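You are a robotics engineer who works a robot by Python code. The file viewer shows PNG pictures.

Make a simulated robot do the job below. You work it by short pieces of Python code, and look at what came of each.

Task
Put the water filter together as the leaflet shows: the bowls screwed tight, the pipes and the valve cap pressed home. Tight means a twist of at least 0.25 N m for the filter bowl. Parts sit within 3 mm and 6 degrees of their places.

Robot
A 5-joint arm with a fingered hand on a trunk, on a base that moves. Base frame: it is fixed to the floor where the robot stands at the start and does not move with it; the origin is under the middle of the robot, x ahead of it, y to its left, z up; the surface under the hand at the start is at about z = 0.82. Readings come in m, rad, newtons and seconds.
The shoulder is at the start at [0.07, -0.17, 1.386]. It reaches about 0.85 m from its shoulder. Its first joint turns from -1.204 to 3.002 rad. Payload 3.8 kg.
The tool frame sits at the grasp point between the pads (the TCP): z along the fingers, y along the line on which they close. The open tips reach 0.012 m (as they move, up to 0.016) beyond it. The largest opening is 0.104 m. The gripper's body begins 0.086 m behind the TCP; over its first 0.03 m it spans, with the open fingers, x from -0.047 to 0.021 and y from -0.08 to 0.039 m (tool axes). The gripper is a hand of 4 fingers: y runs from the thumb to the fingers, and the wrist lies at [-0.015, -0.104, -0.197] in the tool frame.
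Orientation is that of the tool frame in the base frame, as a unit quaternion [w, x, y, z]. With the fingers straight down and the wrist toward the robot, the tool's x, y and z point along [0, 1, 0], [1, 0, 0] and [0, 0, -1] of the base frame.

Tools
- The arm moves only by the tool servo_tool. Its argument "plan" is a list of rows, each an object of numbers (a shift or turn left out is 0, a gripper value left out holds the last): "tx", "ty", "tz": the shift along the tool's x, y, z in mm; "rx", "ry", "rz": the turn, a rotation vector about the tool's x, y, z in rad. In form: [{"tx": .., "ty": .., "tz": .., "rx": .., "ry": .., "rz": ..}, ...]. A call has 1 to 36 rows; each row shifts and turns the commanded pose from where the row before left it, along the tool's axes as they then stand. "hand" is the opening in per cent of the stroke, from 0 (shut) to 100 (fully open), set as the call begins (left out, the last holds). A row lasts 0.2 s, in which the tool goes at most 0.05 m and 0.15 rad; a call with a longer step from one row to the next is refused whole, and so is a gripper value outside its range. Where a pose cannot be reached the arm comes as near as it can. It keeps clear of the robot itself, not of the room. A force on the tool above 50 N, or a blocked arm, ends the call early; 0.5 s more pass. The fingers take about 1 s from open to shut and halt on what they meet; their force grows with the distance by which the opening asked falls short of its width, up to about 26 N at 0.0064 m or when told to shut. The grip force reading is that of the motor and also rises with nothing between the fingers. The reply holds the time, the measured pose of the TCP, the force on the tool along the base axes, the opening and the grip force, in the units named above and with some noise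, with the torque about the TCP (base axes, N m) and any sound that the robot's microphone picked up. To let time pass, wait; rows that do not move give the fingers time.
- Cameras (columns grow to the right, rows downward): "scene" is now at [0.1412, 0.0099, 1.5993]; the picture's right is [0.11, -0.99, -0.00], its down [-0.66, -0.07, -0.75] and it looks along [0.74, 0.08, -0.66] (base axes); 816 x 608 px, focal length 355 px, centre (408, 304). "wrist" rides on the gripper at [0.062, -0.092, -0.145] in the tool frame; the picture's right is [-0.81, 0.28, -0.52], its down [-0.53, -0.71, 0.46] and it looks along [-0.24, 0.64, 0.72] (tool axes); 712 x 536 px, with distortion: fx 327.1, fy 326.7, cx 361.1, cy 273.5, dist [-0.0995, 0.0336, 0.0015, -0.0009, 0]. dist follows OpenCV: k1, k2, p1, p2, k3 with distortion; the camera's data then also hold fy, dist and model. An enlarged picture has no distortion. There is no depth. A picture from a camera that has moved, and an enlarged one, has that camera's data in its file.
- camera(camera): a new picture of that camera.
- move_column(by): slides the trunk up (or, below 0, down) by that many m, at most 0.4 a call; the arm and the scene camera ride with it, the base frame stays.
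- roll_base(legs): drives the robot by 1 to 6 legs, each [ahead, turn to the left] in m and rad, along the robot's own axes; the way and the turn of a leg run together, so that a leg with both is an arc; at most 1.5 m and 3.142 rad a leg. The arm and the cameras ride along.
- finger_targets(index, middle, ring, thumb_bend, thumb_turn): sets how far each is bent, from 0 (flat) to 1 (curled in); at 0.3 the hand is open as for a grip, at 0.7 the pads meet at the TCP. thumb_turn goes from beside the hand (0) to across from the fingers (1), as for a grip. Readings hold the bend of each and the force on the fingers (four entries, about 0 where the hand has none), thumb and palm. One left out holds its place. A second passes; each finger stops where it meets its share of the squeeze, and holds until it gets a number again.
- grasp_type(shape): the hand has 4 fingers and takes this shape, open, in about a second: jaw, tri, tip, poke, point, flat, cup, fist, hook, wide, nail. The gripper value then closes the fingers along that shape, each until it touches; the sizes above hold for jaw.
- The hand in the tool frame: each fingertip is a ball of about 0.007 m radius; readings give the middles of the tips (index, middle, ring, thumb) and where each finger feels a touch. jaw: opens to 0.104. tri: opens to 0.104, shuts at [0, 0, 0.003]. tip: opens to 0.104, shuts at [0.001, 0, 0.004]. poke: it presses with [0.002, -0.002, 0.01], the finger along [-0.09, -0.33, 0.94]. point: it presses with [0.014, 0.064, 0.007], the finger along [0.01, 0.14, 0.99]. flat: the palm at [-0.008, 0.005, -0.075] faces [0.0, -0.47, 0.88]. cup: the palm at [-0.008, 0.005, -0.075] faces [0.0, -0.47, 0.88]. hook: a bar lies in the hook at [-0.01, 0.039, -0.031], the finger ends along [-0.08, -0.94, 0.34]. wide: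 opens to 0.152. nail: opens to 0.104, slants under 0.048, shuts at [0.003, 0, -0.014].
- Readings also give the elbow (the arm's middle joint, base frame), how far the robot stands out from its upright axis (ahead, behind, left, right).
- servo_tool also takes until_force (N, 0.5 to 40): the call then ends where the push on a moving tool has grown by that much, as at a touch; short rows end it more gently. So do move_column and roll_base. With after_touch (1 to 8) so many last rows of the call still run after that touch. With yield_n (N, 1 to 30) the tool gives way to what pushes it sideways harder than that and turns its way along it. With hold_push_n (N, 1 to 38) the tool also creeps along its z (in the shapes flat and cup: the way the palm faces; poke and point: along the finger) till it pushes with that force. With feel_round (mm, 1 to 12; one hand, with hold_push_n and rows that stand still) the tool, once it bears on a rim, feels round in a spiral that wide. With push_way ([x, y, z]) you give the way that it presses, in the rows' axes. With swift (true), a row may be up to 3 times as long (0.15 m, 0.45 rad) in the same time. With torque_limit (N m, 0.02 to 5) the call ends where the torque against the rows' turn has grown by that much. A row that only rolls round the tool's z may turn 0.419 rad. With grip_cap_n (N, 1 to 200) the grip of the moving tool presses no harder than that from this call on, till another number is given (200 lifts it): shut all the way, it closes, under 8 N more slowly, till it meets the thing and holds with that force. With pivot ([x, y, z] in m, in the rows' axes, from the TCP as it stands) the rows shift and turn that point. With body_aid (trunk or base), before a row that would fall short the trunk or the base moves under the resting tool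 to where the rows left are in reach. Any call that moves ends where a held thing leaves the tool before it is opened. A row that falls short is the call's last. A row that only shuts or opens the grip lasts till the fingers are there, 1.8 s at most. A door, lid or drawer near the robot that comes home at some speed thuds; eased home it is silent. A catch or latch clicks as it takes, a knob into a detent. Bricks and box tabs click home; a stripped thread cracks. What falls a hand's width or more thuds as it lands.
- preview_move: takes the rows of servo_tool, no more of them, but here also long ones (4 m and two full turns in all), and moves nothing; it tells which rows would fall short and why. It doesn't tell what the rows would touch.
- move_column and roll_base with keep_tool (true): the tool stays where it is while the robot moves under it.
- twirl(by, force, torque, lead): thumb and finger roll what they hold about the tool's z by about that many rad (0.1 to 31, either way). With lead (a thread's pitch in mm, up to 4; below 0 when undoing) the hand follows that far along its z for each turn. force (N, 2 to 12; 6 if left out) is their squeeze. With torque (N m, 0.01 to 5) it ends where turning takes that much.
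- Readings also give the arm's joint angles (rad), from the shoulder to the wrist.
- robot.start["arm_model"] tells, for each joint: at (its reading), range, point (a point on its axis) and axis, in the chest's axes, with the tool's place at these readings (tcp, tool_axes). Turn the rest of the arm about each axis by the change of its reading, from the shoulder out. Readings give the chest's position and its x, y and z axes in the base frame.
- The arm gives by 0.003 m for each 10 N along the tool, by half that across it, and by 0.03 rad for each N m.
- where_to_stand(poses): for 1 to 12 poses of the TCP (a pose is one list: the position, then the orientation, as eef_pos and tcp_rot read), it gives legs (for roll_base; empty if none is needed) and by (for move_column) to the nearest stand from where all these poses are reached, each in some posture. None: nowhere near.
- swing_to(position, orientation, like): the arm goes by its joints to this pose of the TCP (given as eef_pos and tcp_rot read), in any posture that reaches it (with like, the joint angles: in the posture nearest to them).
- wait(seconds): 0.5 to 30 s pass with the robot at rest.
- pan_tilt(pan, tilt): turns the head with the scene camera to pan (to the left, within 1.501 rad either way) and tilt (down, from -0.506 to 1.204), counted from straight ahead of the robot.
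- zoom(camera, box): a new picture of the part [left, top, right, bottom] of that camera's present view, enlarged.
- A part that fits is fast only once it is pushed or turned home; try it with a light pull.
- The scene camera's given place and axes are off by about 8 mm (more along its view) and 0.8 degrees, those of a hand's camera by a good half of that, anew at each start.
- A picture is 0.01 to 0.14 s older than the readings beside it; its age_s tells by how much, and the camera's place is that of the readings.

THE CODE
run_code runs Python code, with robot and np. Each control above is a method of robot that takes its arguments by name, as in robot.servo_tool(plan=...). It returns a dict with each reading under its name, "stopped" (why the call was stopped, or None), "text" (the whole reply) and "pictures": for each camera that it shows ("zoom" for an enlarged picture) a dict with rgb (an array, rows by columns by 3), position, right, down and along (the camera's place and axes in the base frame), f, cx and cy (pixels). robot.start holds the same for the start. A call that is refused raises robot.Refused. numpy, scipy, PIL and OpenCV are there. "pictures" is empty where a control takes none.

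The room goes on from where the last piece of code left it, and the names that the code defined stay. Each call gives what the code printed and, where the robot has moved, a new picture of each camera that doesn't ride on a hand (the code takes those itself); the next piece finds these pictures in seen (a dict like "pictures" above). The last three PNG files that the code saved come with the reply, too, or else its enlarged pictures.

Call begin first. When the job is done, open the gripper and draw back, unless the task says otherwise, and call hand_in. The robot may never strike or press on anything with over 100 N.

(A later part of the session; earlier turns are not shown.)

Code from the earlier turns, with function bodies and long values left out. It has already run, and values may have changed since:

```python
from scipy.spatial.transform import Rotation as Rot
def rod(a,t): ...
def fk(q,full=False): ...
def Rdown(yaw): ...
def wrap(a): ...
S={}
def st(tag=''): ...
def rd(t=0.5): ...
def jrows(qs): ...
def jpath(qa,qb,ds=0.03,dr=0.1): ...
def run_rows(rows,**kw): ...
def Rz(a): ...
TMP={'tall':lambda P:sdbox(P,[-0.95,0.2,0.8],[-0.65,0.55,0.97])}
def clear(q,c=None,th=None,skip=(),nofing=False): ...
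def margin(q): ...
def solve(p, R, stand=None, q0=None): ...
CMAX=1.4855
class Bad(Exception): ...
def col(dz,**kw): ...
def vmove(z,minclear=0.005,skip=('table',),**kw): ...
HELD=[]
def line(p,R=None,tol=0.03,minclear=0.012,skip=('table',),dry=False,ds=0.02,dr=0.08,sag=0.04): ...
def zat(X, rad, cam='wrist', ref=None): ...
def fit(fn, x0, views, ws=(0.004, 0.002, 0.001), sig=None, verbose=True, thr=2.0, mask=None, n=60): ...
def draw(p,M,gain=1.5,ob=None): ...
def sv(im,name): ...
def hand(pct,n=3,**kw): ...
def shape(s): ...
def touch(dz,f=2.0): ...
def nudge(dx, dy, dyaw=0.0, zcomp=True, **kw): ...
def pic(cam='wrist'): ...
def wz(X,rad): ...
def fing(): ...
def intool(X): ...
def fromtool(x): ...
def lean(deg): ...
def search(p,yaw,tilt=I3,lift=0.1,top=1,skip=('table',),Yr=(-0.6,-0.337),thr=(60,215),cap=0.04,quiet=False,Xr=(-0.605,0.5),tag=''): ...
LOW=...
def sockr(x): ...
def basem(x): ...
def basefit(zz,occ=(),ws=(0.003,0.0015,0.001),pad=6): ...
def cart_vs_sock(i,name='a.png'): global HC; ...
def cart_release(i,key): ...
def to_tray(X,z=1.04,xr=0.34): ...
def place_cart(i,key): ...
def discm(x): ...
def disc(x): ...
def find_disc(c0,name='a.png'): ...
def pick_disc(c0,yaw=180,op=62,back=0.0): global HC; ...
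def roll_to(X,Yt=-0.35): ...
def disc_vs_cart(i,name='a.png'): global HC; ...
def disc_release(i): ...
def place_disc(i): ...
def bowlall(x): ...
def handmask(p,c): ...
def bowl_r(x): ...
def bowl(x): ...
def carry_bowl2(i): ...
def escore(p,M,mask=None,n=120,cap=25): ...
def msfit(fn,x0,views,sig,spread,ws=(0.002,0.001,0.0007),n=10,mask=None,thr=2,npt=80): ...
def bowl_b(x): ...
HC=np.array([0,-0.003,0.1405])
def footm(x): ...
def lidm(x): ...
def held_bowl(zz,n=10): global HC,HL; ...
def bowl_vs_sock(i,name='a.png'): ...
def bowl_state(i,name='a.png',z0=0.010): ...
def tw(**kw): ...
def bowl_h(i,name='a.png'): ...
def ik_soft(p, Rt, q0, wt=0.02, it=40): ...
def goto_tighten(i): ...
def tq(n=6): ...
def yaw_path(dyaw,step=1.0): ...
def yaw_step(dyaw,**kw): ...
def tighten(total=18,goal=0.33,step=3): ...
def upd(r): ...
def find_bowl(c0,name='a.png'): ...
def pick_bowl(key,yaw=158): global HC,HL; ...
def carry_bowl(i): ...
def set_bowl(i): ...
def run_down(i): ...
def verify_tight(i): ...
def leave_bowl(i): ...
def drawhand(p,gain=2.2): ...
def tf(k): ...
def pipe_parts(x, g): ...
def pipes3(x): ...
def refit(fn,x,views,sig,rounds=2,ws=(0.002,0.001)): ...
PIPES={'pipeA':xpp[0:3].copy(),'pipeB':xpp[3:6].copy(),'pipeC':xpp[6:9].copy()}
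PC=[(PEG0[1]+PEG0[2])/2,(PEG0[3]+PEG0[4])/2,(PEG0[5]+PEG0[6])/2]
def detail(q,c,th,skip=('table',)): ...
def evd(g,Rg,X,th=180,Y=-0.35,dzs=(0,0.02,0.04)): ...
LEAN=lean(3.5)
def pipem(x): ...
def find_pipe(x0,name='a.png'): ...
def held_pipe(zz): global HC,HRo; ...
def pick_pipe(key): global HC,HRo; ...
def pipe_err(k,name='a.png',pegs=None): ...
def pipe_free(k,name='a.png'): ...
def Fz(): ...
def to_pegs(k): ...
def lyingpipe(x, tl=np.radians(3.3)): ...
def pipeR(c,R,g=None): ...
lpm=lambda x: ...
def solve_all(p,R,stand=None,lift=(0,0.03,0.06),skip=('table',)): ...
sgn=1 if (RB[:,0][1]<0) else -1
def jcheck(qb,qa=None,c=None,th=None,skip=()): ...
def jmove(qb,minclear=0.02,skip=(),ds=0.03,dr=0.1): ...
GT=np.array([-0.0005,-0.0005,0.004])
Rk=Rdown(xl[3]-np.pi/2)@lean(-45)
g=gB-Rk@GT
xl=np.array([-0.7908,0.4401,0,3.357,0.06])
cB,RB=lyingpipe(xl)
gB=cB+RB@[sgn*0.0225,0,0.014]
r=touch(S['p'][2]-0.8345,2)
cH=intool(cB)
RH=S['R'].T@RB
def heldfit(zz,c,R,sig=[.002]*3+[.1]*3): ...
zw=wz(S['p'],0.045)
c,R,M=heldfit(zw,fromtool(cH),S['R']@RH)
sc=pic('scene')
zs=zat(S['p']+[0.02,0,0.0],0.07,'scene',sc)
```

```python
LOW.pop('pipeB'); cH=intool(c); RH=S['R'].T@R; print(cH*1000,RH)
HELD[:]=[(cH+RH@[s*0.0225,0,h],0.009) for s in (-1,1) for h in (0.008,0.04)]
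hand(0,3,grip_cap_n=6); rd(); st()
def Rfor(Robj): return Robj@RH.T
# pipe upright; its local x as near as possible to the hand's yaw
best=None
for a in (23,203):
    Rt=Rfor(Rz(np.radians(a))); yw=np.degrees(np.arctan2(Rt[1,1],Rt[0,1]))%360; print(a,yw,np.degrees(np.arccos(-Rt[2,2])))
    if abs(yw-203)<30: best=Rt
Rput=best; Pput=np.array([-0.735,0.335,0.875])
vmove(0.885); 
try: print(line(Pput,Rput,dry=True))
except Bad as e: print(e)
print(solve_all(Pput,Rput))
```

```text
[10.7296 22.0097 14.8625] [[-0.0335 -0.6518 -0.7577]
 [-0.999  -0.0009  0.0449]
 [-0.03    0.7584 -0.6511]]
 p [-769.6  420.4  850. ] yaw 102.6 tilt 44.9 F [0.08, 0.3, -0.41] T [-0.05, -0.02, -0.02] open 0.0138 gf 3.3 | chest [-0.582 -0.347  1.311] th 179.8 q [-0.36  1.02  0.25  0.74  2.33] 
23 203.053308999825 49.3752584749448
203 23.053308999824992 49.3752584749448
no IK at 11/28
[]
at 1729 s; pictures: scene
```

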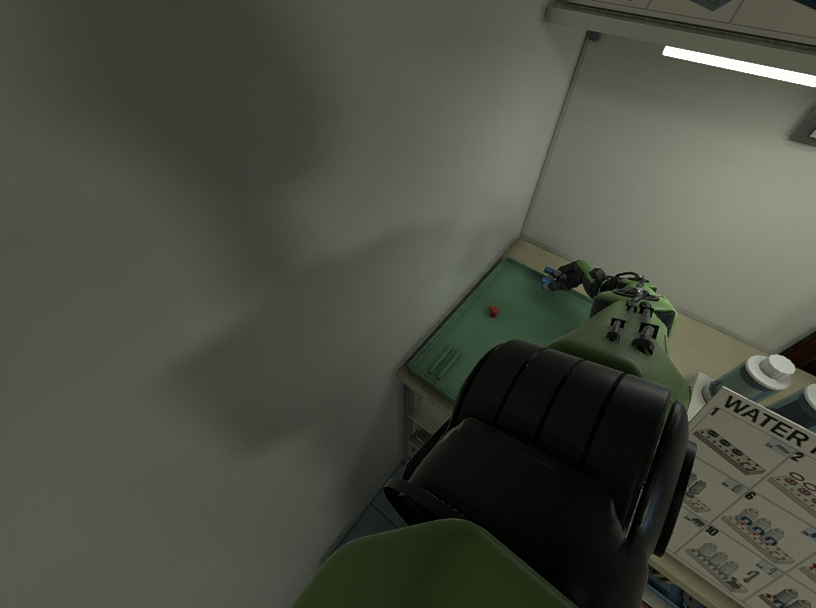

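```python
def jline(qb,z0,z1=None,tol=0.03,minclear=0.012,dry=False,skip=(),N=40):
    # joint path; the trunk keeps the TCP between z(t) and z(t)+tol
    z1=z0 if z1 is None else z1; qa=S['q'].copy(); qb=np.array(qb,float); ts=np.linspace(0,1,N+1); qs=[qa+(qb-qa)*t for t in ts]
    cs=np.array([z0+(z1-z0)*t-fk(q)[0][2] for q,t in zip(qs,ts)]); sag=cs.max()-CMAX; cs=np.minimum(cs,CMAX); segs=[];i=0
    while i<N:
        j=i+1
        while j<N and np.ptp(cs[i:j+2])<=tol: j+=1
        segs.append((i,j,cs[i:j+1].max())); i=j
    worst=min((clear(qs[k],[S['c'][0],S['c'][1],c],skip=skip) for i,j,c in segs for k in range(max(i,1),j+1)),key=lambda b:b[0])
    if dry: return worst,round(sag,3),len(segs),np.round([Rz(S['th'])@fk(q)[0]+[*S['c'][:2],c] for q,c in zip(qs[::8],cs[::8])],3)
    if worst[0]<minclear: raise Bad('clearance %s'%(worst,))
    for i,j,c in segs:
        r=col(c-S['c'][2])
        if r['stopped']: st(); raise Bad('stopped')
        r=run_rows(jrows(jpath(S['q'],qs[j],0.03,0.1)))
        if r['stopped'] or np.abs(S['q']-qs[j]).max()>0.08: st(); raise Bad('stopped/short')
    return worst
for a,P in ((26,(-0.74,0.345)),(28,(-0.745,0.335)),(28,(-0.74,0.345))):
    Rt=Rfor(Rz(np.radians(a))); s=solve_all([*P,0.842],Rt,lift=(0,)); print(a,P,s,solve_all([P[0]-0.02,P[1]-0.01,0.85],Rdown(np.radians(a+180))@LEAN,(P[0]+0.28,-0.348,np.pi)))
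    if s: print(jline(s[0][3],0.885,0.875,dry=True))
```

```text
26 (-0.74, 0.345) [((0.0069, 'low', 28), 0.074, 1.41, array([-0.26,  0.8 ,  0.16,  1.03, -0.14]))] [((0.0231, 'low', 43), 0.081, 1.2, array([-0.95,  1.61,  0.78,  1.02,  1.2 ]))]
((0.0372, 'table', 45), np.float64(-0.045), 4, array([[-0.77 ,  0.419,  0.885],
       [-0.759,  0.396,  0.883],
       [-0.749,  0.379,  0.881],
       [-0.742,  0.366,  0.879],
       [-0.74 ,  0.357,  0.877],
       [-0.743,  0.347,  0.875]]))
28 (-0.745, 0.335) [((0.0085, 'low', 28), 0.074, 1.42, array([-0.29,  0.79,  0.21,  1.02, -0.16]))] [((0.0151, 'low', 43), 0.085, 1.21, array([-0.96,  1.6 ,  0.81,  1.  ,  1.17]))]
((0.037, 'table', 43), np.float64(-0.038), 4, array([[-0.77 ,  0.419,  0.885],
       [-0.76 ,  0.393,  0.883],
       [-0.749,  0.374,  0.881],
       [-0.742,  0.36 ,  0.879],
       [-0.74 ,  0.348,  0.877],
       [-0.745,  0.336,  0.875]]))
28 (-0.74, 0.345) [((0.0056, 'low', 28), 0.077, 1.4, array([-0.3 ,  0.81,  0.19,  1.04, -0.14]))] [((0.0232, 'low', 43), 0.079, 1.2, array([-0.95,  1.62,  0.76,  1.06,  1.19]))]
((0.0368, 'table', 43), np.float64(-0.048), 4, array([[-0.77 ,  0.419,  0.885],
       [-0.759,  0.395,  0.883],
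       [-0.747,  0.378,  0.881],
       [-0.738,  0.365,  0.879],
       [-0.734,  0.356,  0.877],
       [-0.736,  0.346,  0.875]]))
at 1729 s; pictures: none, as the robot has not moved
```

```python
res=[]
HB=list(HELD)
for a in (20,22,24,26):
    Rt=Rfor(Rz(np.radians(a)))
    for X in (-0.77,-0.76,-0.75,-0.74,-0.73):
        for Y in (0.325,0.335,0.345,0.355):
            HELD[:]=HB; s=solve([X,Y,0.842],Rt,q0=np.array([-0.26,0.8,0.16,1.03,-0.14]))
            if s is None or margin(s[0])<0.06 or s[1]>CMAX-0.03: continue
            c1=clear(s[0],[*S['c'][:2],s[1]],skip=('table',)); cc=np.array([X,Y,0.842])+Rt@cH; HELD[:]=[]
            Ru=Rdown(np.radians(a+180))@LEAN; H=np.array([*cc[:2],0.85])+np.array([[0,0.052,0],[0.009,0.052,0],[-0.009,0.052,0]])@Ru.T
            c2=TMP['low'](H).min()-0.010; res.append((min(c1[0],c2),a,X,Y,c1,round(c2,3),np.round(s[0],2),round(s[2],3)))
HELD[:]=HB; res.sort(key=lambda b:-b[0]); 
for r_ in res[:5]: print(r_)
```

```text
(0.014, 20, -0.77, 0.355, (0.014, 'low', 28), np.float64(0.02), array([-0.17,  0.78,  0.15,  0.9 , -0.13]), np.float64(0.064))
(0.0117, 26, -0.73, 0.335, (0.0117, 'low', 28), np.float64(0.019), array([-0.25,  0.77,  0.11,  1.07, -0.17]), np.float64(0.072))
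(0.0105, 20, -0.76, 0.355, (0.0105, 'low', 28), np.float64(0.02), array([-0.17,  0.78,  0.11,  0.94, -0.13]), np.float64(0.066))
(np.float64(0.010289963359008452), 24, -0.74, 0.335, (0.0154, 'low', 28), np.float64(0.01), array([-0.21,  0.76,  0.1 ,  1.03, -0.17]), np.float64(0.069))
(np.float64(0.010195202948807701), 26, -0.74, 0.335, (0.0117, 'low', 28), np.float64(0.01), array([-0.25,  0.77,  0.14,  1.03, -0.17]), np.float64(0.071))
at 1729 s; pictures: none, as the robot has not moved
```

```python
LOW['pipeC']=([-0.599,0.246,0.8],[-0.535,0.266,0.8735])
Rt=Rfor(Rz(np.radians(20))); s=solve([-0.77,0.355,0.842],Rt,q0=np.array([-0.17,0.78,0.15,0.9,-0.13])); print(clear(s[0],[*S['c'][:2],s[1]],skip=('table',)),jline(s[0],0.885,0.875,dry=True))
print(jline(s[0],0.885,0.875)); vmove(0.865,minclear=0.003); rd(); st(); fing()
zw=wz(fromtool(cH+RH@[0,0,0.02]),0.05); c,R,M=heldfit(zw,fromtool(cH),S['R']@RH); sv(draw(zw,M,1.6),'a.png'); print(R)
sc=pic('scene'); zs=zat(S['p']+[0.02,0,0.0],0.09,'scene',sc); sv(np.clip(zs['rgb']*1.6,0,255).astype(np.uint8),'c.png')
```

```text
(0.0079, 'low', 28) ((0.0369, 'low', 28), np.float64(-0.031), 4, array([[-0.77 ,  0.419,  0.885],
       [-0.764,  0.399,  0.883],
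       [-0.758,  0.384,  0.881],
       [-0.757,  0.373,  0.879],
       [-0.76 ,  0.364,  0.877],
       [-0.77 ,  0.355,  0.875]]))
(0.0369, 'low', 28)
 p [-770.7  355.3  863.9] yaw -159.6 tilt 49.3 F [0.29, -0.23, -0.31] T [0.0, -0.04, -0.02] open 0.0136 gf 2.6 | chest [-0.581 -0.346  1.443] th 179.8 q [-0.18  0.78  0.16  0.9  -0.13] 
  touch [[0.0006, 0.0078, 0.0028], None, None, [0.0, -0.0097, 0.0031]] ff [3.1, 0.1, 0.0, 0.0, 3.2, 0.0] tips [[0.1, 12.6, 3.4], [-8.1, -4.4, -52.8], [-24.7, -5.7, -61.2], [1.7, -15.7, 3.8]]
fit [-793.69  350.54  846.63    4.32   -4.15   55.69] n 54 med 0.11 mm inl 0.85
[[ 0.9166 -0.3999 -0.0016]
 [ 0.3999  0.9166 -0.0016]
 [ 0.0021  0.0008  1.    ]]
at 1740 s; pictures: scene, a.png, c.png
```

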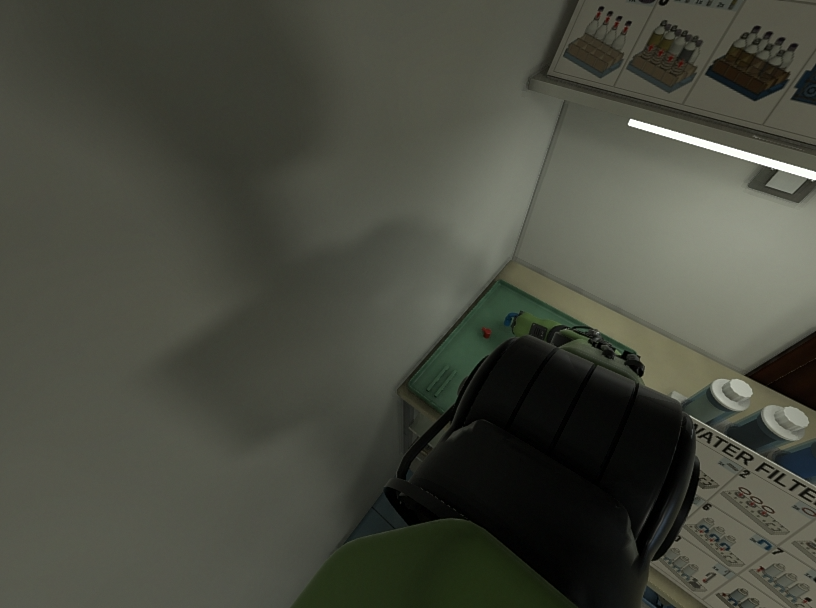

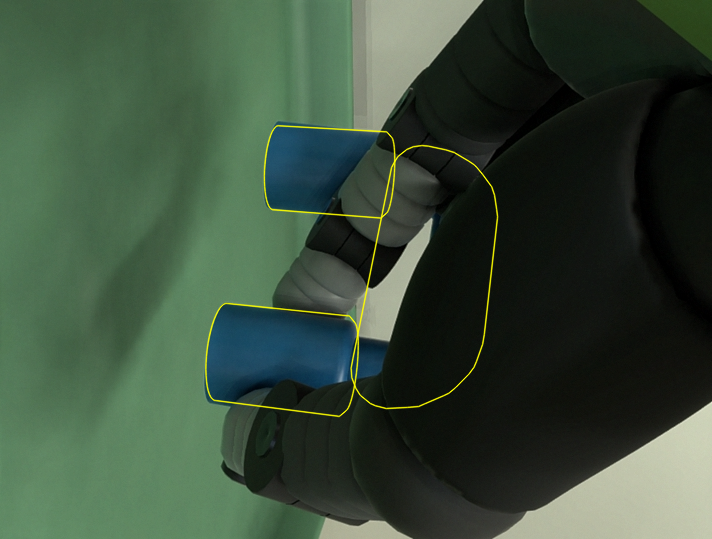

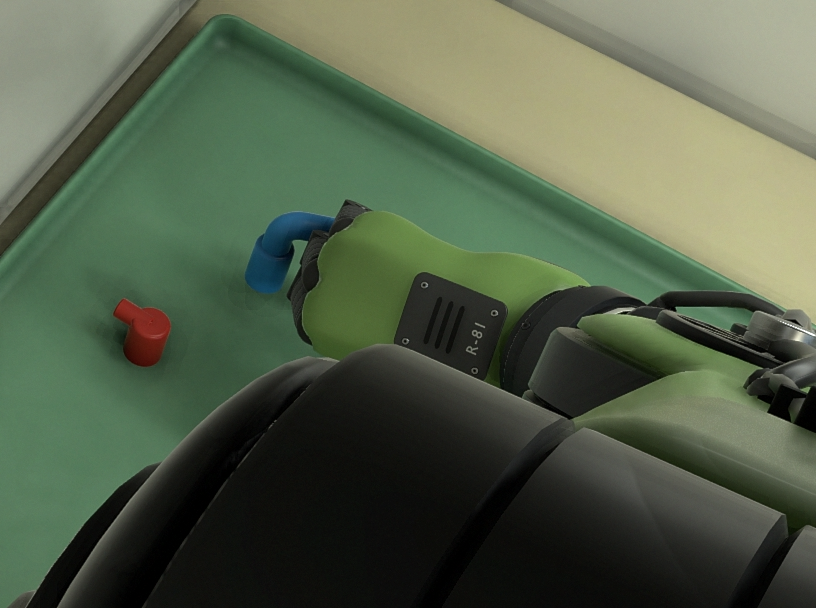

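```python
r=touch(0.0225,1.2); print(r['stopped']); rd(); st(); fing()
zw=wz(fromtool(cH+RH@[0,0,0.02]),0.05); c,R,M=heldfit(zw,c-[0,0,0.02],R); print(c)
if Fz()>0.8: col(0.0003)
hand(24,6); rd(); st(); fing(); HELD[:]=[]
zw=wz(c+[0,0,0.02],0.05); c,R,M=heldfit(zw,c,R); sv(draw(zw,M,1.6),'a.png'); print(R)
```

```text
None
 p [-771.   354.3  843.9] yaw -159.6 tilt 49.4 F [-0.03, 0.22, 0.0] T [0.01, -0.01, -0.01] open 0.0136 gf 2.9 | chest [-0.582 -0.347  1.42 ] th 179.8 q [-0.18  0.78  0.16  0.9  -0.13] 
  touch [[0.0014, 0.0077, 0.0029], None, None, [0.0001, -0.0103, 0.0041]] ff [3.2, 0.0, 0.0, 0.0, 3.2, 0.1] tips [[0.1, 12.6, 3.4], [-8.1, -4.4, -52.8], [-24.7, -5.7, -61.2], [1.7, -15.7, 3.8]]
fit [-793.98  349.68  826.51    4.07    9.05   17.51] n 53 med 0.10 mm inl 0.96
[-0.794   0.3497  0.8265]
 p [-771.   354.2  843.8] yaw -159.6 tilt 49.3 F [-0.02, 0.27, 0.14] T [-0.02, 0.01, 0.01] open 0.0249 gf 0.0 | chest [-0.582 -0.347  1.42 ] th 179.8 q [-0.18  0.78  0.16  0.9  -0.13] 
  touch None ff [0.0, 0.0, 0.0, 0.1, 0.0, 0.1] tips [[0.1, 20.4, 4.1], [-8.7, -3.8, -47.2], [-24.5, -7.0, -56.1], [-0.1, -19.5, 2.7]]
fit [-793.62  349.82  826.16    1.93    2.92    4.11] n 66 med 0.05 mm inl 0.95
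[[ 0.9077 -0.4195  0.0104]
 [ 0.4196  0.9077 -0.0075]
 [-0.0063  0.0112  0.9999]]
at 1745 s; pictures: scene, a.png
```

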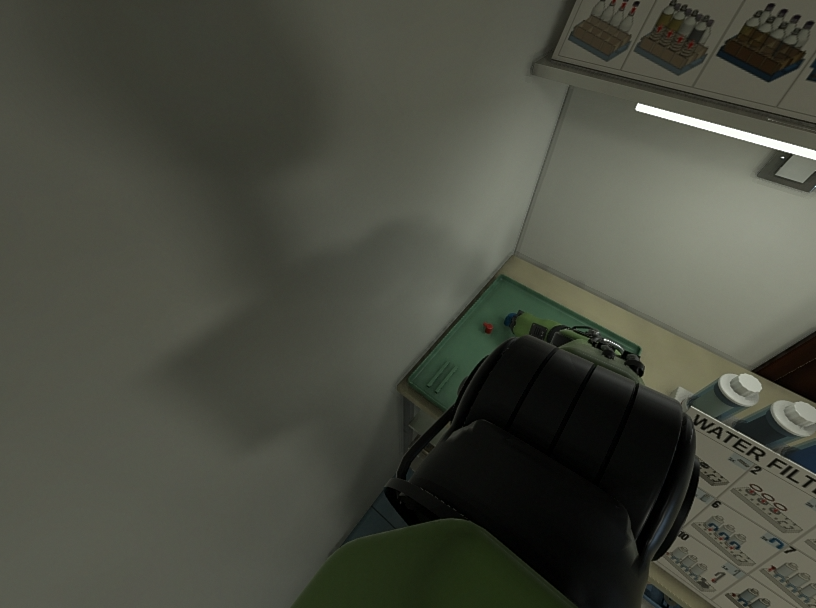

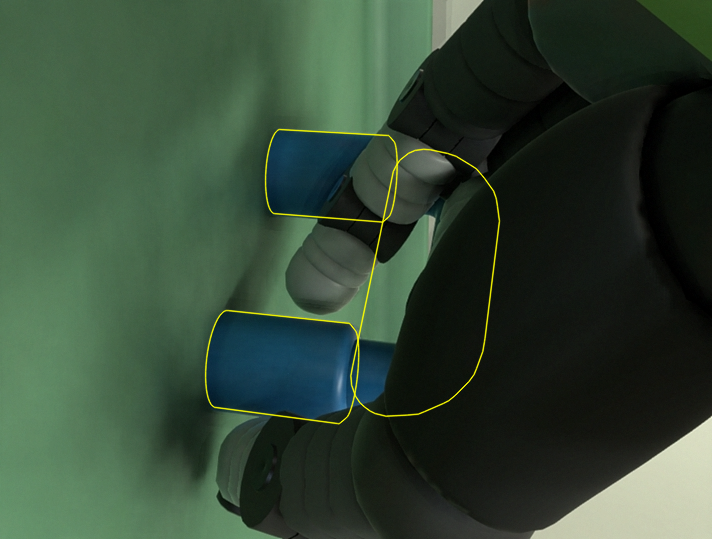

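```python
cB2,RB2=c.copy(),R.copy()
u=-S['R'][:2,2]; u/=np.linalg.norm(u); print(u)
for d,dy in ((0.008,0),(0.008,1.5),(0.016,0),(0.016,3),(0.028,3),(0.028,6)):
    s=solve(S['p']+[*(u*d),d*0.7],Rz(np.radians(dy))@S['R'],q0=S['q'])
    print(d,dy,None if s is None else (np.round(s[0],2),round(s[1],3),clear(s[0],[*S['c'][:2],s[1]],skip=('table',))))
```

```text
[ 0.3877 -0.9218]
0.008 0 (array([-0.16,  0.76,  0.13,  0.92, -0.15]), np.float64(1.435), (0.0149, 'low', 28))
0.008 1.5 (array([-0.19,  0.77,  0.17,  0.92, -0.14]), np.float64(1.432), (0.0121, 'low', 28))
0.016 0 (array([-0.14,  0.75,  0.1 ,  0.94, -0.17]), np.float64(1.447), (0.0222, 'low', 28))
0.016 3 (array([-0.21,  0.77,  0.18,  0.94, -0.16]), np.float64(1.44), (0.0171, 'low', 28))
0.028 3 (array([-0.19,  0.74,  0.14,  0.97, -0.19]), np.float64(1.458), (0.0295, 'low', 28))
0.028 6 (array([-0.25,  0.76,  0.22,  0.97, -0.18]), np.float64(1.45), (0.0256, 'low', 28))
at 1745 s; pictures: none, as the robot has not moved
```

```python
dz=nudge(*(u*0.004),zcomp=False); col(-dz+0.001); st()
for d,up in ((0.004,0.002),(0.006,0.003),(0.007,0.004),(0.007,0.004)):
    nudge(*(u*d),dyaw=np.radians(0.8)); col(up); st()
rd(); fing()
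zw=wz(cB2+[0,0,0.02],0.05); c,R,M=heldfit(zw,cB2,RB2); sv(draw(zw,M,1.6),'a.png'); print(R, S['c'][2])
```

```text
p [-768.4  351.   843.3] yaw -159.5 tilt 49.4 F [-0.2, -1.0, 0.5] T [0.01, 0.01, 0.0] open 0.0249 gf 0.1 | chest [-0.58  -0.347  1.424] th 179.8 q [-0.17  0.78  0.14  0.92 -0.14] 
 p [-766.6  346.7  843.9] yaw -158.7 tilt 49.2 F [0.3, -0.4, -0.3] T [0.03, 0.03, 0.04] open 0.0249 gf 0.0 | chest [-0.581 -0.347  1.429] th 179.8 q [-0.18  0.77  0.15  0.92 -0.14] 
 p [-764.2  342.3  848.9] yaw -157.9 tilt 49.4 F [0.3, 0.3, -0.4] T [0.01, 0.03, -0.04] open 0.0249 gf 0.0 | chest [-0.581 -0.347  1.433] th 179.8 q [-0.18  0.76  0.14  0.94 -0.15] 
 p [-760.7  335.6  852.7] yaw -157.1 tilt 49.1 F [0.5, 0.8, -0.3] T [0.03, 0.02, 0.02] open 0.0249 gf 0.1 | chest [-0.582 -0.347  1.441] th 179.8 q [-0.19  0.76  0.14  0.96 -0.17] 
 p [-758.1  329.9  857.2] yaw -156.3 tilt 49.4 F [-0.2, 0.4, 0.6] T [0.02, 0.02, 0.03] open 0.0249 gf 0.0 | chest [-0.581 -0.346  1.446] th 179.8 q [-0.19  0.75  0.14  0.98 -0.18] 
  touch None ff [0.0, 0.1, 0.0, 0.0, 0.0, 0.1] tips [[0.1, 20.4, 4.1], [-8.7, -3.8, -47.2], [-24.5, -7.0, -56.1], [-0.1, -19.5, 2.7]]
fit [-792.39  350.83  824.93    2.07    1.75   -1.93] n 69 med 0.06 mm inl 0.90
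[[ 0.9085 -0.4177  0.0121]
 [ 0.4178  0.9085 -0.0096]
 [-0.007   0.0138  0.9999]] 1.4464
at 1755 s; pictures: scene, a.png
```

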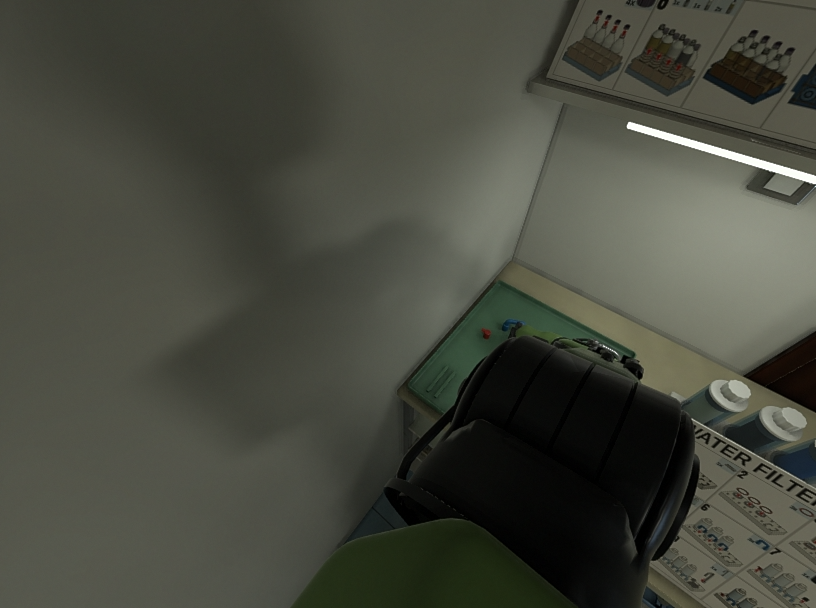

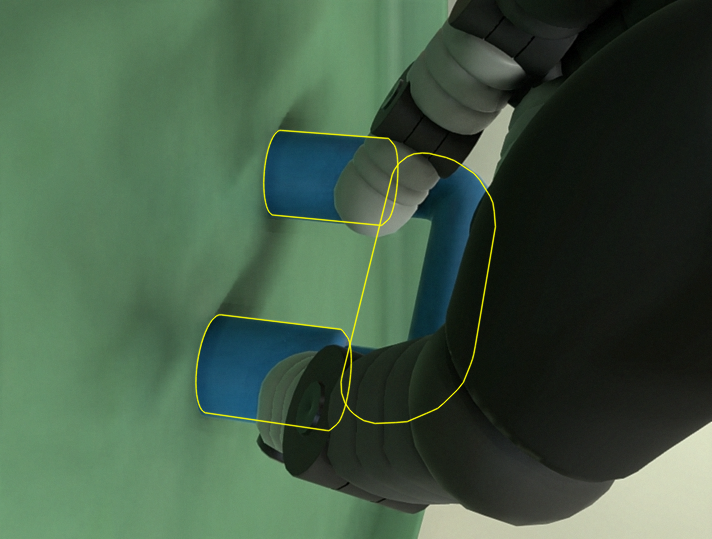

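```python
LOW['pipeB']=([-0.825,0.33,0.8],[-0.762,0.37,0.8735]); PIPES['pipeB']=np.array([-0.7932,0.350,np.radians(24.7)])
col(CMAX-S['c'][2]-0.001); st()
Rg=Rdown(np.radians(204.7))@LEAN
for X in (-0.58,-0.54,-0.5,-0.46): print(X,solve_all([-0.7932,0.35,0.85],Rg,(X,S['c'][1],S['th'])))
s=solve_all([-0.7932,0.33,0.85],Rg)[0]; print(jline(s[3],0.90,0.97,dry=True), jcheck(s[3]))
```

```text
p [-758.9  330.8  894.7] yaw -156.3 tilt 49.3 F [-0.7, 0.2, 0.0] T [0.01, 0.0, -0.06] open 0.0249 gf 0.1 | chest [-0.583 -0.347  1.486] th 179.8 q [-0.2   0.75  0.14  0.98 -0.18] 
-0.58 [((-0.0206, 'low', 12), 0.083, 1.24, array([-0.98,  1.46,  0.69,  1.09,  1.07]))]
-0.54 [((-0.0206, 'low', 12), 0.08, 1.22, array([-0.96,  1.53,  0.71,  1.07,  1.14]))]
-0.5 [((-0.0206, 'low', 12), 0.075, 1.19, array([-0.94,  1.61,  0.71,  1.07,  1.23]))]
-0.46 [((-0.0206, 'low', 12), 0.064, 1.15, array([-0.92,  1.7 ,  0.69,  1.1 ,  1.32]))]
((0.0185, 'low', 0), np.float64(0.005), 4, array([[-0.76 ,  0.331,  0.895],
       [-0.747,  0.371,  0.914],
       [-0.75 ,  0.391,  0.928],
       [-0.765,  0.389,  0.942],
       [-0.783,  0.368,  0.956],
       [-0.798,  0.329,  0.97 ]])) (0.019, 'low', 0)
at 1756 s; pictures: scene
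```

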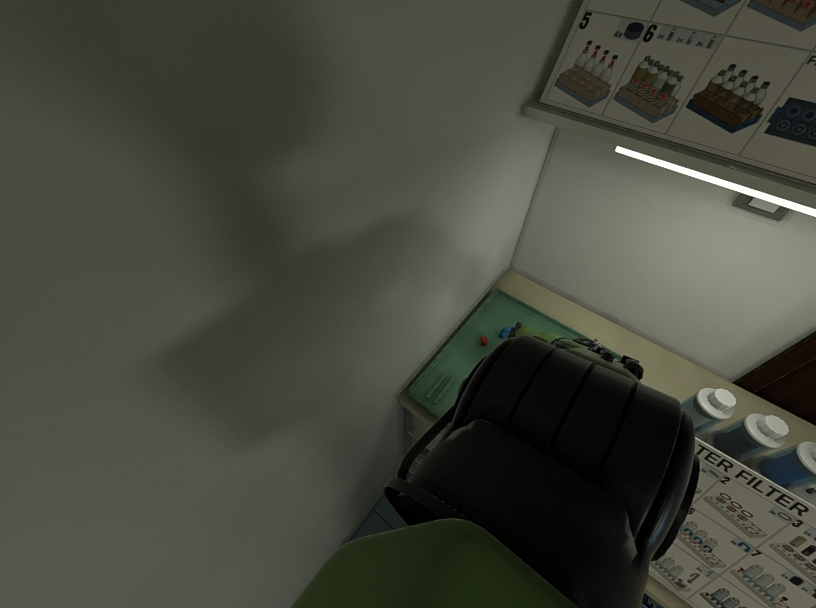

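```python
print(jmove(s[3],minclear=0.012)); hand(68,6); st(); fing()
def tipmid():
    T=np.array(S['r']['fingertips']); return (T[0]+T[3])/2
print(tipmid())
line((-0.7932,0.350,0.93),Rg); vmove(0.892); x=find_pipe(PIPES['pipeB'])
```

```text
(0.019, 'low', 0)
 p [-795.5  330.1 1069.4] yaw -155.0 tilt 3.9 F [-0.13, 0.14, 0.05] T [0.02, 0.0, -0.02] open 0.0723 gf 0.1 | chest [-0.582 -0.348  1.489] th 179.8 q [-0.98  1.43  0.8   0.98  1.03] 
  touch None ff [0.1, 0.1, 0.1, 0.0, 0.0, 0.1] tips [[0.4, 41.5, 3.9], [-8.7, -3.8, -47.2], [-24.5, -7.0, -56.1], [-0.6, -44.4, 2.8]]
[-0.0001 -0.0014  0.0033]
fit [-787.62  348.84  826.5   415.8    -0.01   -0.01] n 116 med 0.08 mm inl 0.99
at 1767 s; pictures: scene, a.png
```

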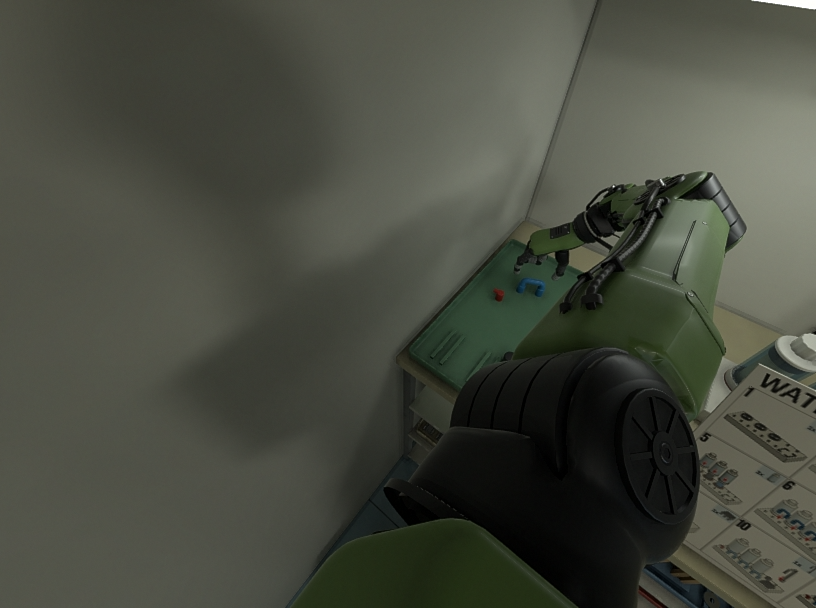

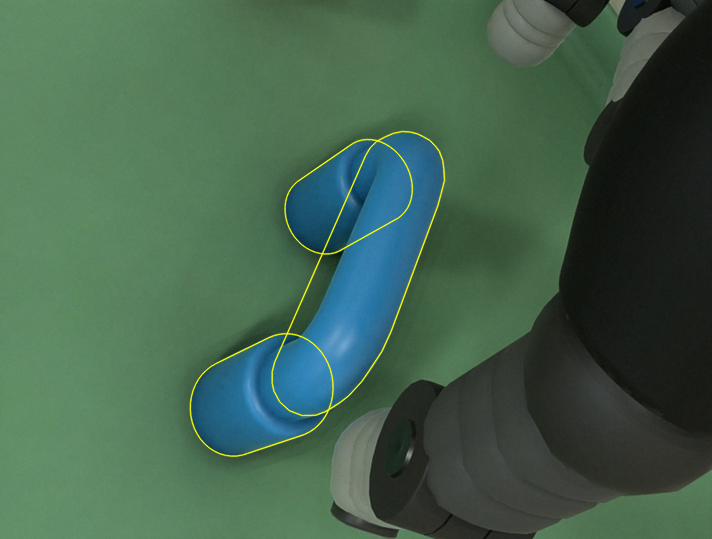

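```python
GP=np.array([0,-0.001,0.0034])
def grip_pipe(key,x):
    global HC,HRo
    LOW.pop(key,None)
    nudge(*(x[:2]-fromtool(GP)[:2]),dyaw=wrap(np.pi+x[3]-S['yaw']))
    r=touch(S['p'][2]-0.8475,2.0); st()
    if r['stopped']: fing(); raise Bad('touched')
    for k in range(3):
        x=find_pipe([x[0],x[1],x[3]]); e=intool([x[0],x[1],fromtool(GP)[2]])-GP; ey=wrap(np.pi+x[3]-S['yaw']); print('off (tool) mm',e*1000,'yaw',np.degrees(ey))
        if abs(e[0])<0.0006 and abs(e[1])<0.0015 and abs(ey)<0.017: break
        if k<2: nudge(*(x[:2]-fromtool(GP)[:2]),dyaw=ey)
    hand(0,8,grip_cap_n=5); rd(); st(); fing(); HC=intool([x[0],x[1],0.8265]); HRo=S['R'].T@Rz(x[3]); col(0.012); rd(); st(); fing()
    HELD[:]=[(HC+HRo@[s*0.0225,0,0.008],0.009) for s in (-1,1)]
    zz=wz(S['p'],0.05); x=held_pipe(zz); 
    upd(robot.wait(seconds=8)); rd(); st(); fing()
    zz=wz(S['p'],0.05); x=held_pipe(zz); sv(draw(zz,pipem(x),2),'b.png')
grip_pipe('pipeB',x)
```

```text
p [-789.2  347.3  847.8] yaw -156.3 tilt 3.6 F [-0.5, 0.2, 0.2] T [-0.02, 0.01, -0.03] open 0.0723 gf 0.0 | chest [-0.582 -0.347  1.245] th 179.8 q [-0.98  1.44  0.71  1.06  1.07] 
fit [-788.92  348.23  826.5   413.42    0.     -0.01] n 70 med 0.06 mm inl 0.97
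off (tool) mm [-0.6051  0.4329  0.0369] yaw -0.03571502780005863
fit [-789.54  348.83  826.5   411.76    0.     -0.01] n 71 med 0.06 mm inl 1.00
off (tool) mm [-0.3006 -0.5417  0.0186] yaw -0.13320971181259947
 p [-790.7  347.7  847.8] yaw -156.3 tilt 3.4 F [0.17, 0.18, 0.31] T [-0.01, 0.0, -0.02] open 0.0608 gf 5.0 | chest [-0.582 -0.347  1.245] th 179.8 q [-0.98  1.44  0.71  1.06  1.07] 
  touch [[-0.0011, 0.0308, 0.0046], None, None, [-0.0015, -0.0313, 0.0041]] ff [3.7, 0.0, 0.0, 0.0, 3.7, 0.1] tips [[0.3, 36.1, 3.8], [-9.4, -4.0, -57.0], [-24.4, -6.2, -63.0], [-0.8, -36.8, 3.1]]
 p [-790.3  348.   859.9] yaw -156.2 tilt 3.4 F [0.14, -0.19, 0.23] T [0.01, 0.01, 0.0] open 0.0125 gf 0.0 | chest [-0.582 -0.348  1.255] th 179.8 q [-0.98  1.45  0.7   1.07  1.07] 
  touch None ff [0.1, 0.0, 0.1, 0.1, 0.1, 0.0] tips [[0.7, 11.4, 3.9], [-9.9, -4.5, -47.2], [-25.2, -7.0, -54.9], [0.0, -17.1, 2.9]]
Traceback (most recent call last):
  File "code162", line 17, in <module>
    grip_pipe('pipeB',x)
    ~~~~~~~~~^^^^^^^^^^^
  File "code162", line 14, in grip_pipe
    zz=wz(S['p'],0.05); x=held_pipe(zz);
                          ~~~~~~~~~^^^^
  File "code130", line 11, in held_pipe
    x=fit(pipem,np.r_[c0,e],[zz],sig=[.004,.004,.0007,.08,.08,.03],ws=(0.003,0.002,0.001),mask=handmask)
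  File "code29", line 40, in fit
    if not ob: raise Bad('no edges')
               ^^^^^^^^^^^^^^^^^^^^^
Bad: no edges
at 1779 s; pictures: scene, a.png
```

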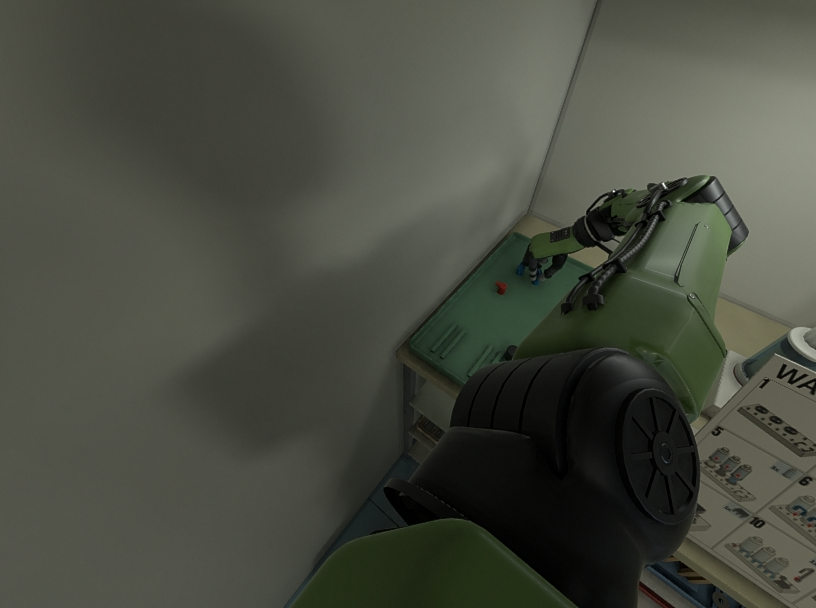

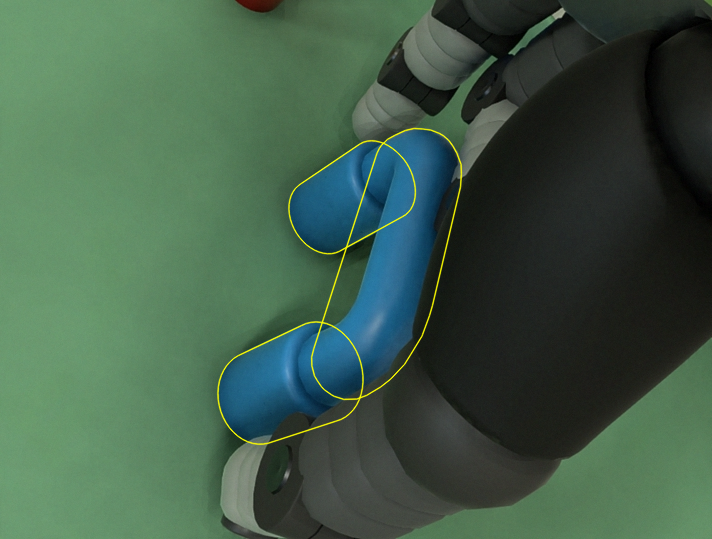

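```python
HELD[:]=[]; rd(); st(); fing()
w=pic('wrist'); sv(np.clip(w['rgb']*1.6,0,255).astype(np.uint8),'a.png')
sc=pic('scene'); zs=zat(S['p']+[0.0,0,0.0],0.08,'scene',sc); sv(np.clip(zs['rgb']*1.6,0,255).astype(np.uint8),'c.png')
zw=wz(S['p']+[0,0.01,-0.01],0.06); sv(np.clip(zw['rgb']*1.8,0,255).astype(np.uint8),'b.png')
```

```text
p [-790.3  348.   859.8] yaw -156.2 tilt 3.4 F [0.4, -0.42, -0.28] T [-0.01, -0.02, 0.01] open 0.0001 gf 5.3 | chest [-0.582 -0.348  1.255] th 179.8 q [-0.98  1.45  0.7   1.07  1.07] 
  touch None ff [0.0, 0.1, 0.0, 0.0, 0.1, 0.0] tips [[2.3, 1.9, 4.0], [-9.9, -4.5, -47.2], [-25.2, -7.0, -54.9], [-0.3, -9.2, 4.7]]
at 1780 s; pictures: scene, a.png, c.png, b.png
```

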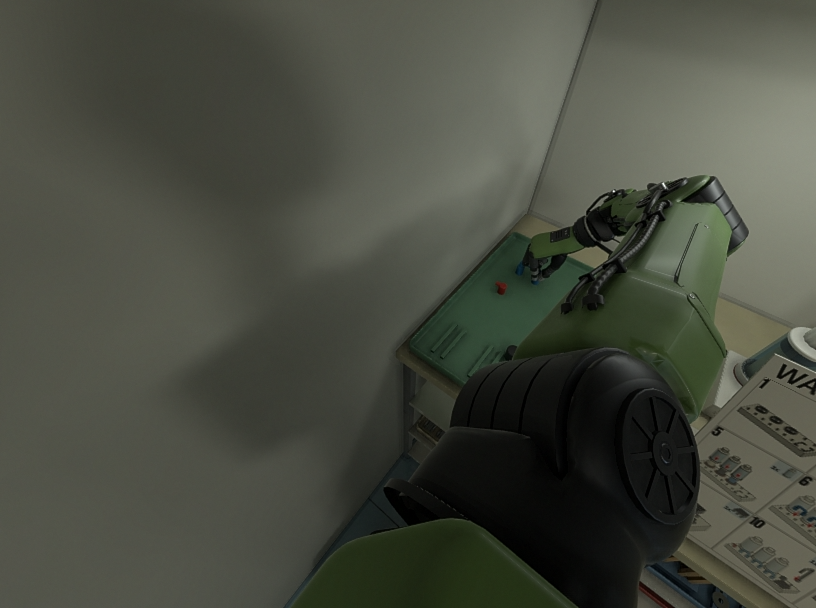

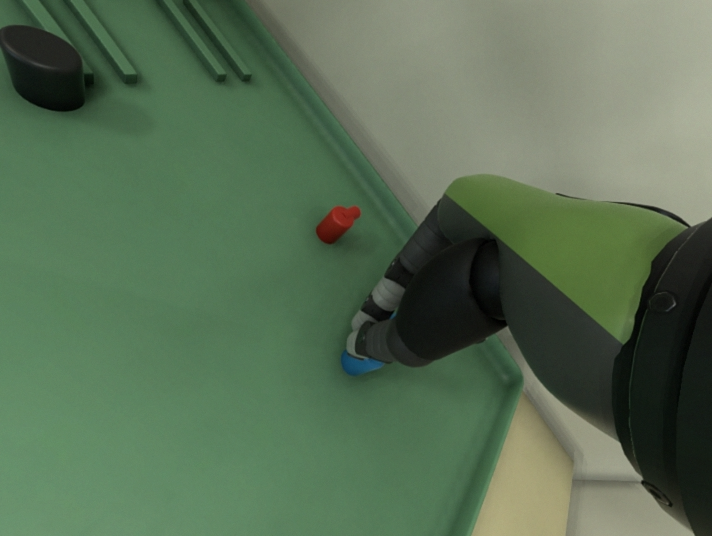

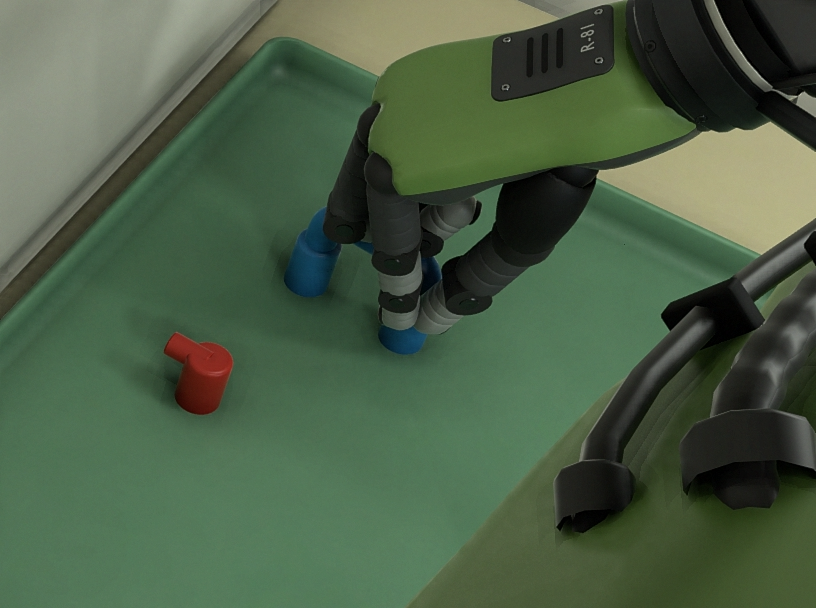

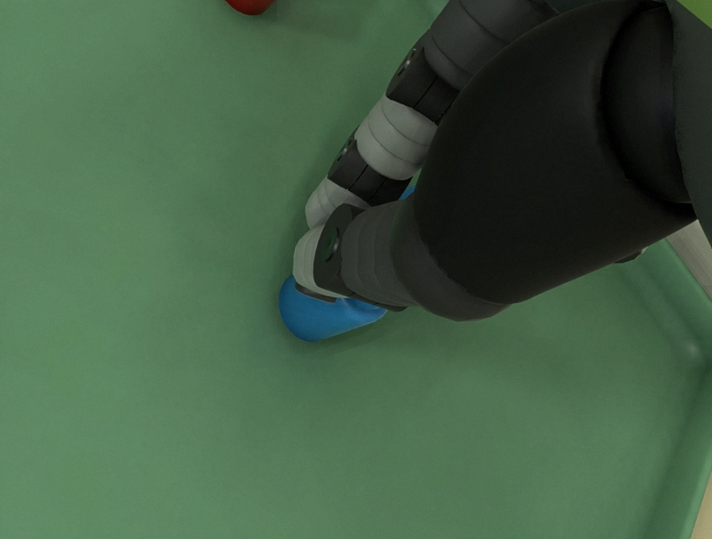

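```python
col(0.07); shape('tri'); hand(24,5); st(); fing()
def pitch(deg): return rod([1,0,0],np.radians(deg))   # positive: the wrist comes up over the TCP
w=pic('wrist'); sv(np.clip(w['rgb']*1.6,0,255).astype(np.uint8),'a.png')
for k in (1,0):
  for pt in (10,20,30):
    for ln in (0,):
      for yaw in (270,):
        search([PC[k][0],0.282,0.905],yaw,pitch(pt)@lean(ln),lift=0.1,tag='k%d pitch %d lean %d'%(k,pt,ln),top=2,thr=(100,260))
```

```text
p [-790.6  349.   928.6] yaw -156.2 tilt 3.3 F [0.14, -0.13, -0.06] T [0.03, -0.03, 0.03] open 0.0262 gf 0.1 | chest [-0.582 -0.348  1.324] th 179.8 q [-0.98  1.45  0.7   1.08  1.07] 
  touch None ff [0.0, 0.0, 0.0, 0.0, 0.0, 0.0] tips [[8.6, 18.6, 4.2], [-9.2, 20.0, 4.3], [-25.5, -7.1, -54.8], [-0.2, -21.9, 3.0]]
k1 pitch 10 lean 0 270 none
k1 pitch 20 lean 0 270 none
k1 pitch 30 lean 0 270 none
k0 pitch 10 lean 0 270 none
k0 pitch 20 lean 0 270 none
k0 pitch 30 lean 0 270 none
at 1785 s; pictures: scene, a.png
```

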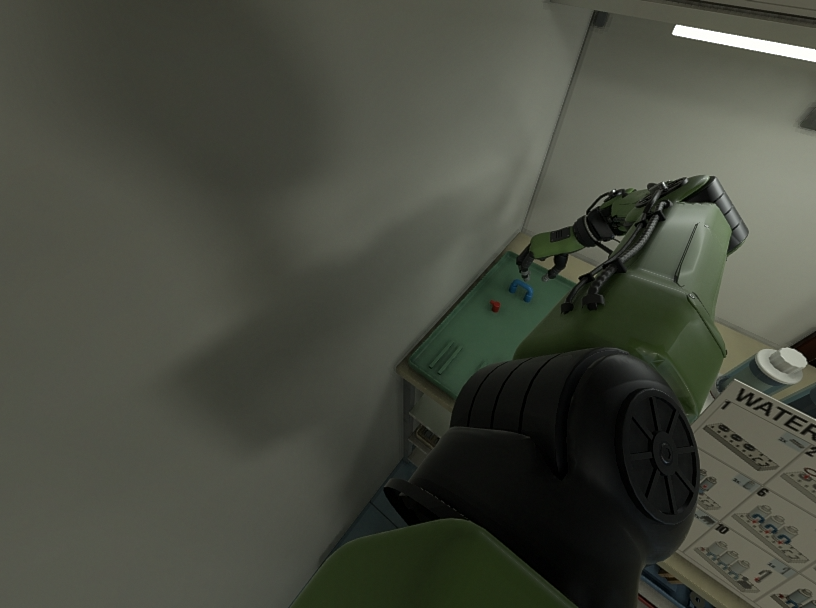

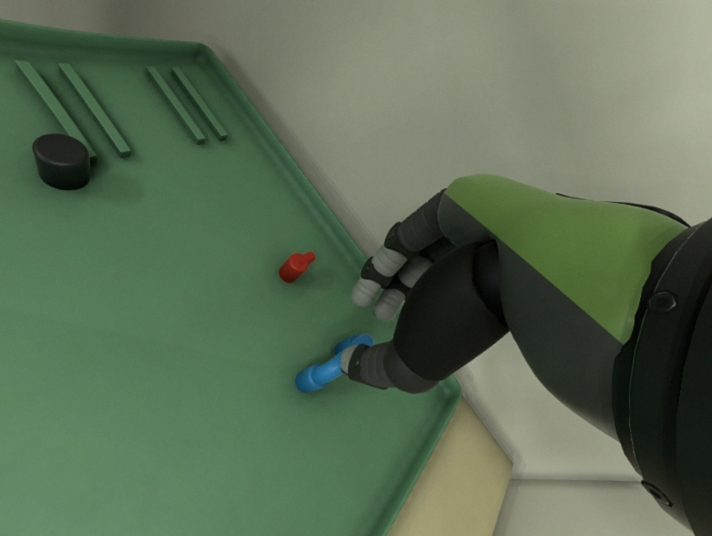

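```python
import time; t0=time.time()
for pt in (25,33,40,47):
    for ln in (-20,0,20):
        search([PC[1][0],0.282,0.905],270,pitch(pt)@lean(ln),lift=0.05,tag='pitch %d lean %d'%(pt,ln),top=1,thr=(100,260))
print(time.time()-t0)
```

```text
pitch 25 lean -20 270 none
pitch 25 lean 0 270 none
pitch 25 lean 20 270 arm=0.072 hand=(0.015, 'tall', 15) X=-0.124 Y=-0.34 cz=1.25 th=135 sv=0.108 q=[-1.08  2.44  1.5   0.65 -0.01]
pitch 33 lean -20 270 none
pitch 33 lean 0 270 none
pitch 33 lean 20 270 arm=0.051 hand=(0.024, 'tall', 15) X=-0.051 Y=-0.345 cz=1.26 th=140 sv=0.112 q=[-1.08  2.49  1.56  0.43  0.08]
pitch 40 lean -20 270 none
pitch 40 lean 0 270 none
pitch 40 lean 20 270 arm=0.016 hand=(0.019, 'leaf', 26) X=-0.033 Y=-0.368 cz=1.43 th=225 sv=0.053 q=[-1.08  0.61  0.3   0.9  -0.45]
pitch 47 lean -20 270 none
pitch 47 lean 0 270 none
pitch 47 lean 20 270 arm=0.001 hand=(-0.002, 'leaf', 26) X=-0.31 Y=-0.341 cz=1.27 th=115 sv=0.12 q=[-1.08  2.47  1.74  0.14 -0.42]
49.5193030834198
at 1785 s; pictures: none, as the robot has not moved
```

```python
x=fit(pipem,[-0.80,0.375,0.8265,-0.2,0,0],[wz([-0.80,0.375,0.85],0.06)],sig=[.02,.02,.0003,.4,.001,.001],ws=(0.01,0.006,0.003,0.0015,0.001),mask=handmask)
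zz=wz([-0.80,0.375,0.85],0.06); x=msfit(pipem,x,[zz],sig=[.02,.02,.0003,.4,.001,.001],spread=np.array([.006,.006,0,.2,0,0]),ws=(0.005,0.003,0.0015,0.001),mask=handmask); sv(draw(zz,pipem(x),1.6),'a.png')
PIPES['pipeB']=x[[0,1,3]]; print(np.degrees(x[3]))
def best_stand(p,R,ths=(180,),Xs=None,Ys=(-0.348,),seeds=None,lift=(0,0.04,0.08),skip=('table',),top=1):
    out=[]; seeds=seeds or [np.array([-1.0,1.6,1.0,1.0,0.3]),np.array([-1.0,2.3,1.5,0.6,0.0]),np.array([-0.9,0.9,0.5,1.0,-0.2])]
    for th in ths:
        for Y in Ys:
            for X in (np.arange(max(-0.6,p[0]-0.1),p[0]+0.5,0.04) if Xs is None else Xs):
                for q0 in seeds:
                    s=solve(p,R,(X,Y,np.radians(th)),q0)
                    if s is None or margin(s[0])<0.04 or s[1]+max(lift)>CMAX: continue
                    c=min(clear(s[0],[X,Y,s[1]+dz],np.radians(th),skip=skip) for dz in lift)
                    out.append((round(min(c[0],0.02)+0.1*s[2]+0.05*min(margin(s[0]),0.15),4),c,round(X,3),Y,th,round(s[1],2),round(s[2],3),np.round(s[0],2))); break
    out.sort(key=lambda b:-b[0]); return out[:top]
for pt in (20,28,36):
    for ln in (22,30,38):
        print(pt,ln,best_stand([PC[1][0],0.282,0.905],Rdown(np.radians(270))@pitch(pt)@lean(ln),ths=(180,160)))
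```

```text
fit [-798.3   370.72  826.5  -160.52    0.     -0.  ] n 9 med 0.27 mm inl 0.89
msfit [-812.19  364.86  826.5   -17.73   -0.     -0.  ] score 16.5
-1.015587164943152
20 22 [(np.float64(0.0214), (0.0061, 'tall', 24), np.float64(0.123), -0.348, 160, np.float64(1.17), np.float64(0.078), array([-0.98,  2.3 ,  1.16,  0.97,  0.32]))]
20 30 [(np.float64(0.0193), (0.0022, 'tall', 24), np.float64(0.083), -0.348, 160, np.float64(1.21), np.float64(0.096), array([-0.96,  2.12,  1.28,  0.85,  0.09]))]
20 38 [(np.float64(0.0184), (-0.0001, 'tall', 24), np.float64(0.003), -0.348, 160, np.float64(1.28), np.float64(0.11), array([-1.  ,  1.85,  1.31,  0.81, -0.24]))]
28 22 [(np.float64(0.0321), (0.0173, 'tall', 15), np.float64(0.163), -0.348, 160, np.float64(1.17), np.float64(0.081), array([-1.02,  2.41,  1.18,  0.81,  0.36]))]
28 30 [(np.float64(0.0305), (0.0133, 'tall', 15), np.float64(0.083), -0.348, 160, np.float64(1.25), np.float64(0.106), array([-1.02,  2.13,  1.38,  0.59,  0.02]))]
28 38 [(np.float64(0.0283), (0.0096, 'tall', 15), np.float64(0.043), -0.348, 160, np.float64(1.27), np.float64(0.112), array([-0.98,  1.94,  1.42,  0.58, -0.23]))]
36 22 []
36 30 [(np.float64(0.0373), (0.0223, 'tall', 15), np.float64(0.163), -0.348, 160, np.float64(1.2), np.float64(0.098), array([-0.99,  2.35,  1.37,  0.51,  0.18]))]
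36 38 [(np.float64(0.0372), (0.0182, 'tall', 15), np.float64(0.043), -0.348, 160, np.float64(1.29), np.float64(0.117), array([-1.01,  1.94,  1.51,  0.36, -0.31]))]
at 1785 s; pictures: a.png
```

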